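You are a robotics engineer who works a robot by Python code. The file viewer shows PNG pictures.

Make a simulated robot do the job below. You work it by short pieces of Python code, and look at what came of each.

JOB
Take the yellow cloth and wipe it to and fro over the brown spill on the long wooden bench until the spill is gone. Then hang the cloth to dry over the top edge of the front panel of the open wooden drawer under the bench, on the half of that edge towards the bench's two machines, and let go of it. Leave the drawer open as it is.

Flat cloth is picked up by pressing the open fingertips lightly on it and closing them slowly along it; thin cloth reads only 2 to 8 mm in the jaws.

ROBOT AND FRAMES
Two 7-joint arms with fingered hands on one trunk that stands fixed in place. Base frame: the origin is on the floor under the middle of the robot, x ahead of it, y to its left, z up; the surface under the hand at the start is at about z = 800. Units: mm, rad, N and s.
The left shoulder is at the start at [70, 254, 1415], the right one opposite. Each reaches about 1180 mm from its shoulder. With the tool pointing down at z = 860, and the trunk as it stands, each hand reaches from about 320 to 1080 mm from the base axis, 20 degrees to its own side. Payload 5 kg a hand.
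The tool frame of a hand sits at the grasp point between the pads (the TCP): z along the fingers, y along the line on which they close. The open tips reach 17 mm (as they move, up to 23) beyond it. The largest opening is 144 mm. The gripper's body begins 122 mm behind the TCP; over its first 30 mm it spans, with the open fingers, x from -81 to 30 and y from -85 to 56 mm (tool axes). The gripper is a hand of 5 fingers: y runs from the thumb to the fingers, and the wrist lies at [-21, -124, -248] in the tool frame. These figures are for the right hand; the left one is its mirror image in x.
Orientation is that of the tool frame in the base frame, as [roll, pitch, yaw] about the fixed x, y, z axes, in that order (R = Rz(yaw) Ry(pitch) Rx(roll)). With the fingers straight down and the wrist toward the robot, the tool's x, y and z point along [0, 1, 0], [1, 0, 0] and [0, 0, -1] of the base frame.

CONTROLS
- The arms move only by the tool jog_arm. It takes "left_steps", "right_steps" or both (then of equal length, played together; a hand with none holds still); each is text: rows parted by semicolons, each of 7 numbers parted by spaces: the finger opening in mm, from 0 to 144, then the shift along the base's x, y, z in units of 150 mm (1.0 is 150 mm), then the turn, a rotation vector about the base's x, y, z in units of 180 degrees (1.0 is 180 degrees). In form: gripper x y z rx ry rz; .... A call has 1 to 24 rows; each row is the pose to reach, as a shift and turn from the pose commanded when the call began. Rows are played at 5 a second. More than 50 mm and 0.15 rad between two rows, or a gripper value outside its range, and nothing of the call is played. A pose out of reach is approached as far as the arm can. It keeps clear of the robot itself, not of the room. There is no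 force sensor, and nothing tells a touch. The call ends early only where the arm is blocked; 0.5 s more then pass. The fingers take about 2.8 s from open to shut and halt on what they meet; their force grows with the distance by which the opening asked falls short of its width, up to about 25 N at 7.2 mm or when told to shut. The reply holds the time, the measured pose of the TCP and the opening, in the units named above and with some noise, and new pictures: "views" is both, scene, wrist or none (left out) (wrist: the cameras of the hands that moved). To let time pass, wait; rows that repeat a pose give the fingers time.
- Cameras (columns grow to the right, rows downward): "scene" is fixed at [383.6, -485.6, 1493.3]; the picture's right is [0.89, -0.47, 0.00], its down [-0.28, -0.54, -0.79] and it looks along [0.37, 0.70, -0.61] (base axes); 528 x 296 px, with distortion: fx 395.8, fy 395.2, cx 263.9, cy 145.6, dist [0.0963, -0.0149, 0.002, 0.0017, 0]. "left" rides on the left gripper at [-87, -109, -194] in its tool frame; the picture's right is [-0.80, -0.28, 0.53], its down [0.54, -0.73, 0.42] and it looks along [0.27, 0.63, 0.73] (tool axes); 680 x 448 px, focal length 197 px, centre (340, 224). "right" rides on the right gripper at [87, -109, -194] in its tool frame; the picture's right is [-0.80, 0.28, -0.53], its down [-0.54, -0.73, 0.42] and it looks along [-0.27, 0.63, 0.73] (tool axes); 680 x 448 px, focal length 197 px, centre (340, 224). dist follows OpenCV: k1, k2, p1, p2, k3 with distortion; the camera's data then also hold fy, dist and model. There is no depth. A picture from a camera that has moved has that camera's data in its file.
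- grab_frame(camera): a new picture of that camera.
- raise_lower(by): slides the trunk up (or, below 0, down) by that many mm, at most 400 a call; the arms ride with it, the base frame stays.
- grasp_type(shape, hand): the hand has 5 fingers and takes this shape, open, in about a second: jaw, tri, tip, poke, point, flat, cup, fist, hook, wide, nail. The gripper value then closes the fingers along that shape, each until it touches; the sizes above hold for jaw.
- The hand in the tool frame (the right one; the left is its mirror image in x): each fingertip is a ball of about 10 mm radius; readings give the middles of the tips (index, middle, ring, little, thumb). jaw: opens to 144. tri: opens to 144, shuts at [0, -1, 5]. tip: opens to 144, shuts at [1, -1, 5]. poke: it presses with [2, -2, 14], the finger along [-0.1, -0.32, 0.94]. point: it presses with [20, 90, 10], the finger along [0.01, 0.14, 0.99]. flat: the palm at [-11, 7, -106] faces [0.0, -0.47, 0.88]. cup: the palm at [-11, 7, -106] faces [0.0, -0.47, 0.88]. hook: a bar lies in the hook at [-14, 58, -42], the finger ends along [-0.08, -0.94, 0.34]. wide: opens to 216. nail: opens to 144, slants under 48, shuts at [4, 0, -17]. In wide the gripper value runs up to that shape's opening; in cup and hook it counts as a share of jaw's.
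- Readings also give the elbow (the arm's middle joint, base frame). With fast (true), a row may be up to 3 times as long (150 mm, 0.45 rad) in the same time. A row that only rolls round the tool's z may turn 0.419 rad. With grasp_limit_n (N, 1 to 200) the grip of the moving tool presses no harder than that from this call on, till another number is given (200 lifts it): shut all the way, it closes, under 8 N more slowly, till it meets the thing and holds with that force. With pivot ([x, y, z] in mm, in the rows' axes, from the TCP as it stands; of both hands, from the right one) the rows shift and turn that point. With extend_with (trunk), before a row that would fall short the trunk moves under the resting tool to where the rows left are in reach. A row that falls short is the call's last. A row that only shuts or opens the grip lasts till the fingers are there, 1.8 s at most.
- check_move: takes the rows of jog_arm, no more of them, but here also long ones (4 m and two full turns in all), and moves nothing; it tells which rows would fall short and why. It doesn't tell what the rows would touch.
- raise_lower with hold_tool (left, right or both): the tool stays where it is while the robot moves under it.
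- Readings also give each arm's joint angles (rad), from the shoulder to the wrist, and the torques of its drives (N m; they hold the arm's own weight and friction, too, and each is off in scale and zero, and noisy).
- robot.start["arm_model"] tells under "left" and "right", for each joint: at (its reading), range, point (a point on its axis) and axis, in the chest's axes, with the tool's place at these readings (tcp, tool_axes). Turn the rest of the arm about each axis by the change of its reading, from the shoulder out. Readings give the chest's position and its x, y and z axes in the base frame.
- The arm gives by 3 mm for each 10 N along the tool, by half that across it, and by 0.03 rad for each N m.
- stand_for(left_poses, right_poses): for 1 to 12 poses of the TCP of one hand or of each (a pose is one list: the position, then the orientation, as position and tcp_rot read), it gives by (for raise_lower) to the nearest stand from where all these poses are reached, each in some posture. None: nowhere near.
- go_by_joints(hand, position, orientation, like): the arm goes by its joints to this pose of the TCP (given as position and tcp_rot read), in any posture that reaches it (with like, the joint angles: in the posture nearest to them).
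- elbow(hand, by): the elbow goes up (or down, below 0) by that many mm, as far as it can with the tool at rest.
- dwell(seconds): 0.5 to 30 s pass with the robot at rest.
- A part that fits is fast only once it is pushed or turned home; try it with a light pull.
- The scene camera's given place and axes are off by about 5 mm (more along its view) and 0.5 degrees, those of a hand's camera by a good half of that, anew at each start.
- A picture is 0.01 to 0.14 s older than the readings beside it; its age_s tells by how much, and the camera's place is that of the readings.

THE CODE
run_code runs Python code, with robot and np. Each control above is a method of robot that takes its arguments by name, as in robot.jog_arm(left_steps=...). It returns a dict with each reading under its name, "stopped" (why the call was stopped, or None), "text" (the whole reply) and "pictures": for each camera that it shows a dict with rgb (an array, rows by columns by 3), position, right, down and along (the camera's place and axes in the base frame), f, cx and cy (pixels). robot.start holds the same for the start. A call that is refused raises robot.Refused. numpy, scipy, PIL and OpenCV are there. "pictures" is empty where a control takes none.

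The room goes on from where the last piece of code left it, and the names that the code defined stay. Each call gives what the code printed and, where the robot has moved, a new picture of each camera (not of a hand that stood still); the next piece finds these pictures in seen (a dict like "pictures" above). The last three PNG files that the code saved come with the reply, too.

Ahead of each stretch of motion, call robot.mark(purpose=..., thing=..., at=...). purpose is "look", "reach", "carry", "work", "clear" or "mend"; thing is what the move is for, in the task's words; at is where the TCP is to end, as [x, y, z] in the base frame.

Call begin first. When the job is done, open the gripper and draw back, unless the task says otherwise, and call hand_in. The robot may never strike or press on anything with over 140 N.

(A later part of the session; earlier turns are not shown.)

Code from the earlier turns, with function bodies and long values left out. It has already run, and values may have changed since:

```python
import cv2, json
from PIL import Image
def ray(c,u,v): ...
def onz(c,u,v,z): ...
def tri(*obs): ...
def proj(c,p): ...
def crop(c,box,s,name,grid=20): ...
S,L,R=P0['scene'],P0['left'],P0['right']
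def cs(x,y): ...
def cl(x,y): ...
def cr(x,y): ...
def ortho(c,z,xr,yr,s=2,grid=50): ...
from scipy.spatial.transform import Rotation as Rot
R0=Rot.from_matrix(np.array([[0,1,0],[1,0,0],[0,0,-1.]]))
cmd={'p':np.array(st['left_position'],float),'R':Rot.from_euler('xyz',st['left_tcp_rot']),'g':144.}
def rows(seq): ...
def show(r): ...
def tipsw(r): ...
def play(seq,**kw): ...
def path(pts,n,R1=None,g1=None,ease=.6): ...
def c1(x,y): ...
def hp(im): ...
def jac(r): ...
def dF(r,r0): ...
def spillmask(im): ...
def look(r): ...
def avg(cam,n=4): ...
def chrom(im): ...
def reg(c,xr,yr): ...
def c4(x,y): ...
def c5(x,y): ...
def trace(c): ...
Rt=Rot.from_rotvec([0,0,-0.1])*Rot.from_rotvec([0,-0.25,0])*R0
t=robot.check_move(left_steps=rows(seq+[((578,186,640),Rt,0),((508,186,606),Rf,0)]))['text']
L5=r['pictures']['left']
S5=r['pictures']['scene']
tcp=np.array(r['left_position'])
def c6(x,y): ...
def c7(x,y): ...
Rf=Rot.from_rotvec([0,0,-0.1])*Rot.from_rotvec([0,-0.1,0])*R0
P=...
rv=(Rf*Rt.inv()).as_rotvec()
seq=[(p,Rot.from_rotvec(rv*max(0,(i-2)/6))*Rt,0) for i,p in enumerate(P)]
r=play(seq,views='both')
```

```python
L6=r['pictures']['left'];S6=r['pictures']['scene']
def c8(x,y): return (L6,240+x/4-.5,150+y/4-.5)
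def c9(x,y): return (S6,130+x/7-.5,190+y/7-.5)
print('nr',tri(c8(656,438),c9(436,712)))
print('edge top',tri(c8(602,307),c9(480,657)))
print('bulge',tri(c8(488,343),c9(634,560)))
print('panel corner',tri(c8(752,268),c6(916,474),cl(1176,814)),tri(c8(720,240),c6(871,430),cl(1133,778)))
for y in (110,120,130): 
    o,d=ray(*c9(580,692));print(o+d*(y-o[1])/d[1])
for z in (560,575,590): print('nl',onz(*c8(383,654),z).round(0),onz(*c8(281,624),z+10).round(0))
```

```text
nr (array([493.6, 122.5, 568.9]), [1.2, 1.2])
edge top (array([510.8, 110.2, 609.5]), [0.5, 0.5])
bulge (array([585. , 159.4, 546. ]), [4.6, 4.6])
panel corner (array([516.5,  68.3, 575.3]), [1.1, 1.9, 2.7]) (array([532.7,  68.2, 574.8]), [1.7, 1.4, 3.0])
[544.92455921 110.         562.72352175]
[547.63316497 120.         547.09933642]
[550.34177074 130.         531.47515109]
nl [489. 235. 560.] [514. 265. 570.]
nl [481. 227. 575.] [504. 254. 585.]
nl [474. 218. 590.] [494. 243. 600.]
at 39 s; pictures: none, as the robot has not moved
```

```python
robot.mark(purpose='clear',thing='yellow cloth',at=[495,182,720])
seq=[((511,182,602),Rf,10),((508,182,602),Rf,18),((505,182,602),Rf,27),((502,182,603),Rf,36),((500,182,605),Rf,46),((499,182,611),Rf,56),((498,182,626),Rf,64),((497,182,652),Rf,70),((496,182,686),Rf,74),((495,182,712),Rf,76),((495,182,722),Rf,76)]
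r=play(seq,views='both')
crop(r['pictures']['left'],(260,190,540,448),4,'b.png');crop(r['pictures']['scene'],(130,190,270,296),7,'c.png')
```

```text
t 42.6 stopped None
  position [494.6, 180.8, 723.1]
  tcp_rot [3.04, -0.003, 1.472]
  grip_width 74.0
  fingertips [[-8.8, 48.2, 5.3], [15.7, 47.7, 5.0], [38.7, 49.6, -0.2], [60.1, 52.2, -16.2], [-0.4, -48.4, 3.9]]
  joint torques [16.06, 7.68, 13.87, 13.84, -1.19, 0.56, -0.05]
  elbow [48.3, 523.3, 1033.2]
  cmd [495. 182. 722.] chest [6.4, 1.0, 1416.1]
at 43 s; pictures: scene, left, b.png, c.png
```

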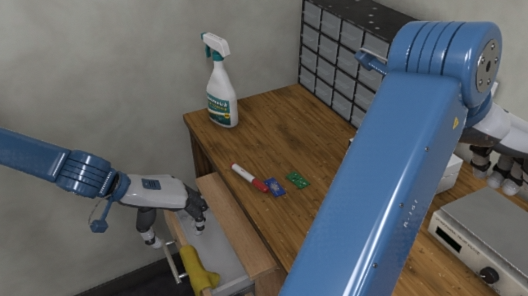

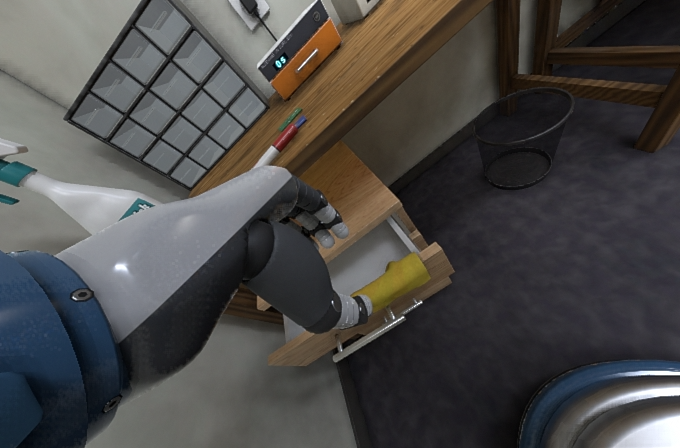

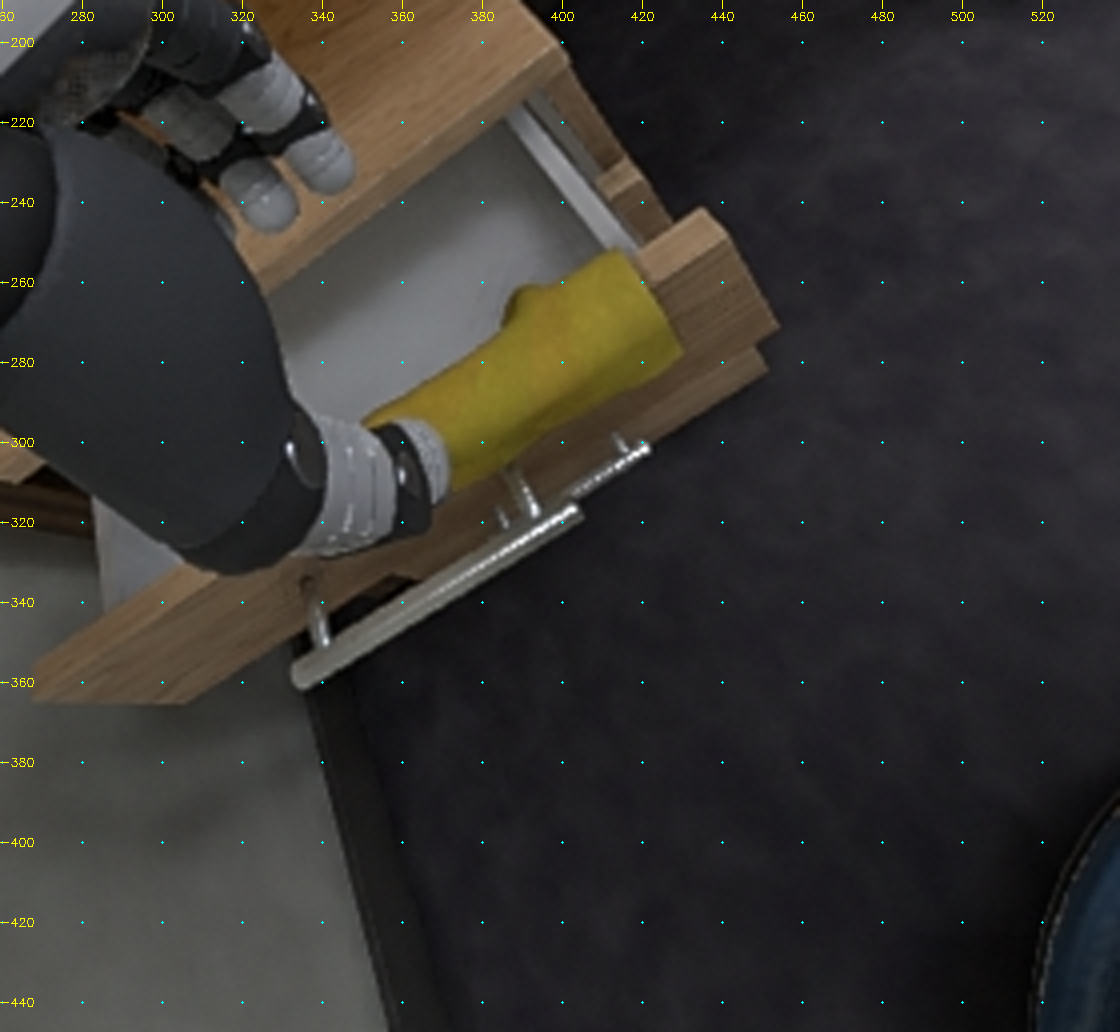

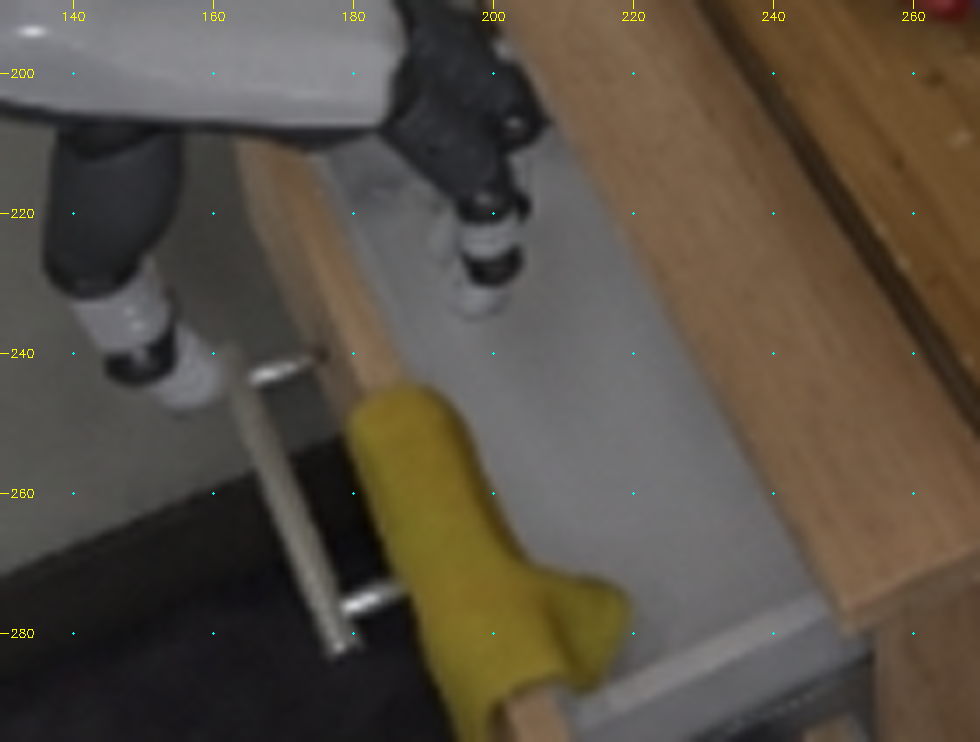

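```python
L7=r['pictures']['left'];S7=r['pictures']['scene']
def onx(c,u,v,x):
    o,d=ray(c,u,v);return (o+d*(x-o[0])/d[0]).round(0)
def ca(x,y): return (L7,260+x/4-.5,190+y/4-.5)
print('outer lower corner',onx(*ca(684,352),512),onx(*ca(455,490),510))
print('ends on top',onz(*ca(628,257),580).round(0),onz(*c9(530,685),580).round(0),onz(*c9(395,385),580).round(0))
print('panel corner now',onz(*ca(726,232),575).round(1),'at start',onz(*cl(1176,814),575).round(1))
Rn=avg('right',4);Sn=avg('scene',4);print(trace(Rn))
Image.fromarray(np.hstack([ortho(R,803,(620,960),(-150,200),1.8),ortho(Rn,803,(620,960),(-150,200),1.8)])).save('a.png')
Image.fromarray(cv2.resize(np.vstack([S['rgb'],Sn['rgb']]),None,fx=2,fy=2,interpolation=cv2.INTER_CUBIC)).save('b.png')
```

```text
outer lower corner [512. 112. 507.] [510. 241. 522.]
ends on top [529. 105. 580.] [527. 110. 580.] [527. 263. 580.]
panel corner now [516.5  68.3 575. ] at start [517.4  65.5 575. ]
[(array([0.994, 0.981, 0.96 ]), np.float64(0.966)), (array([0.963, 0.954, 0.933]), np.float64(0.969))]
at 43 s; pictures: a.png, b.png
```

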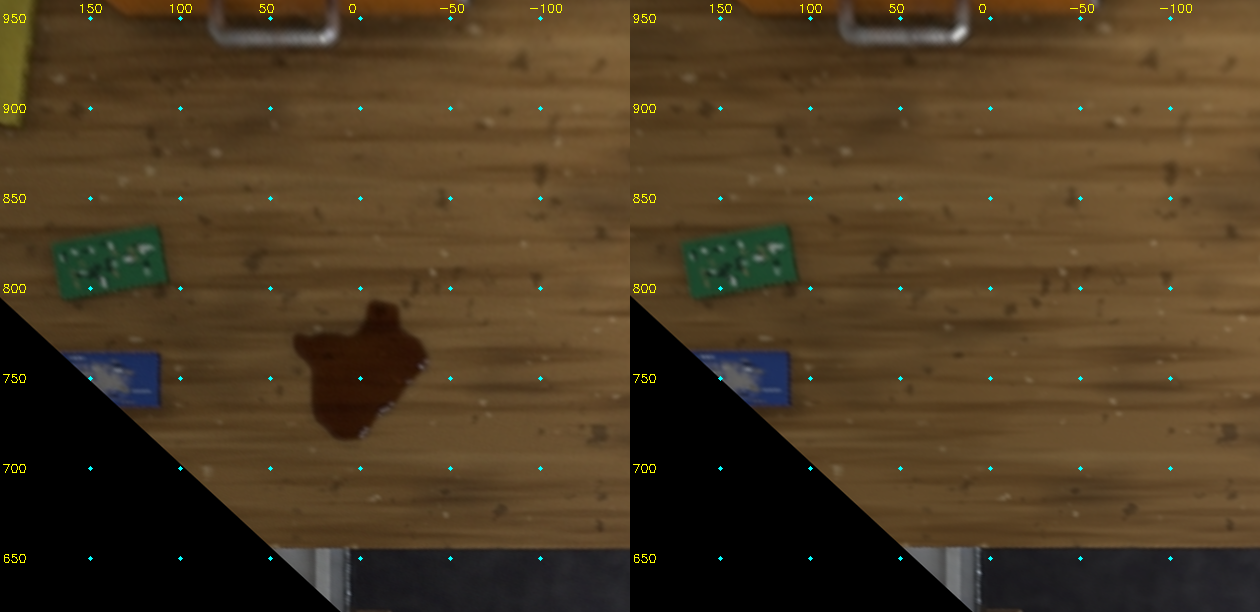

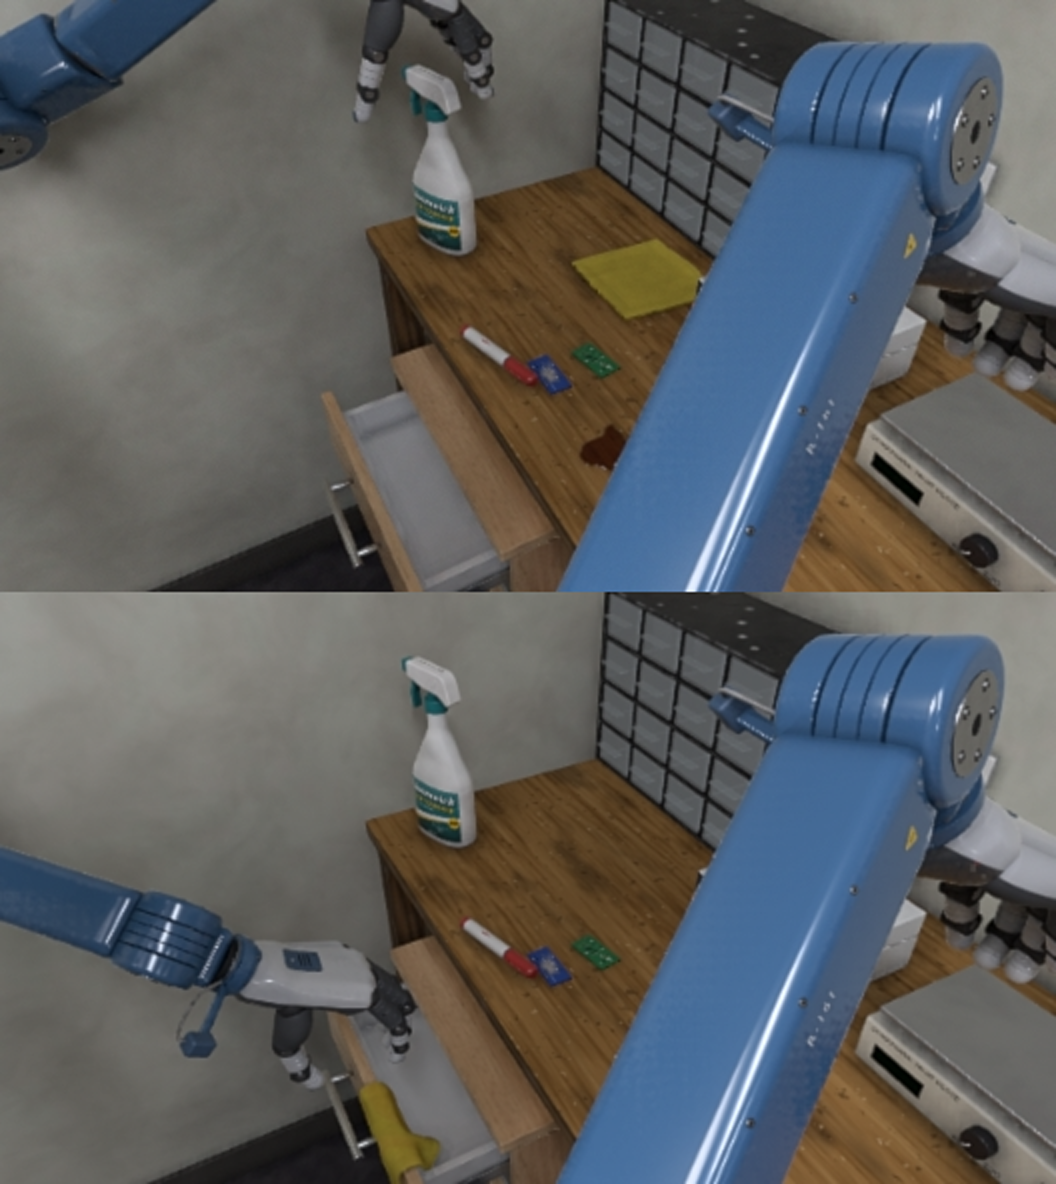

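Request:
hand_in()

```text
Handed in.
```

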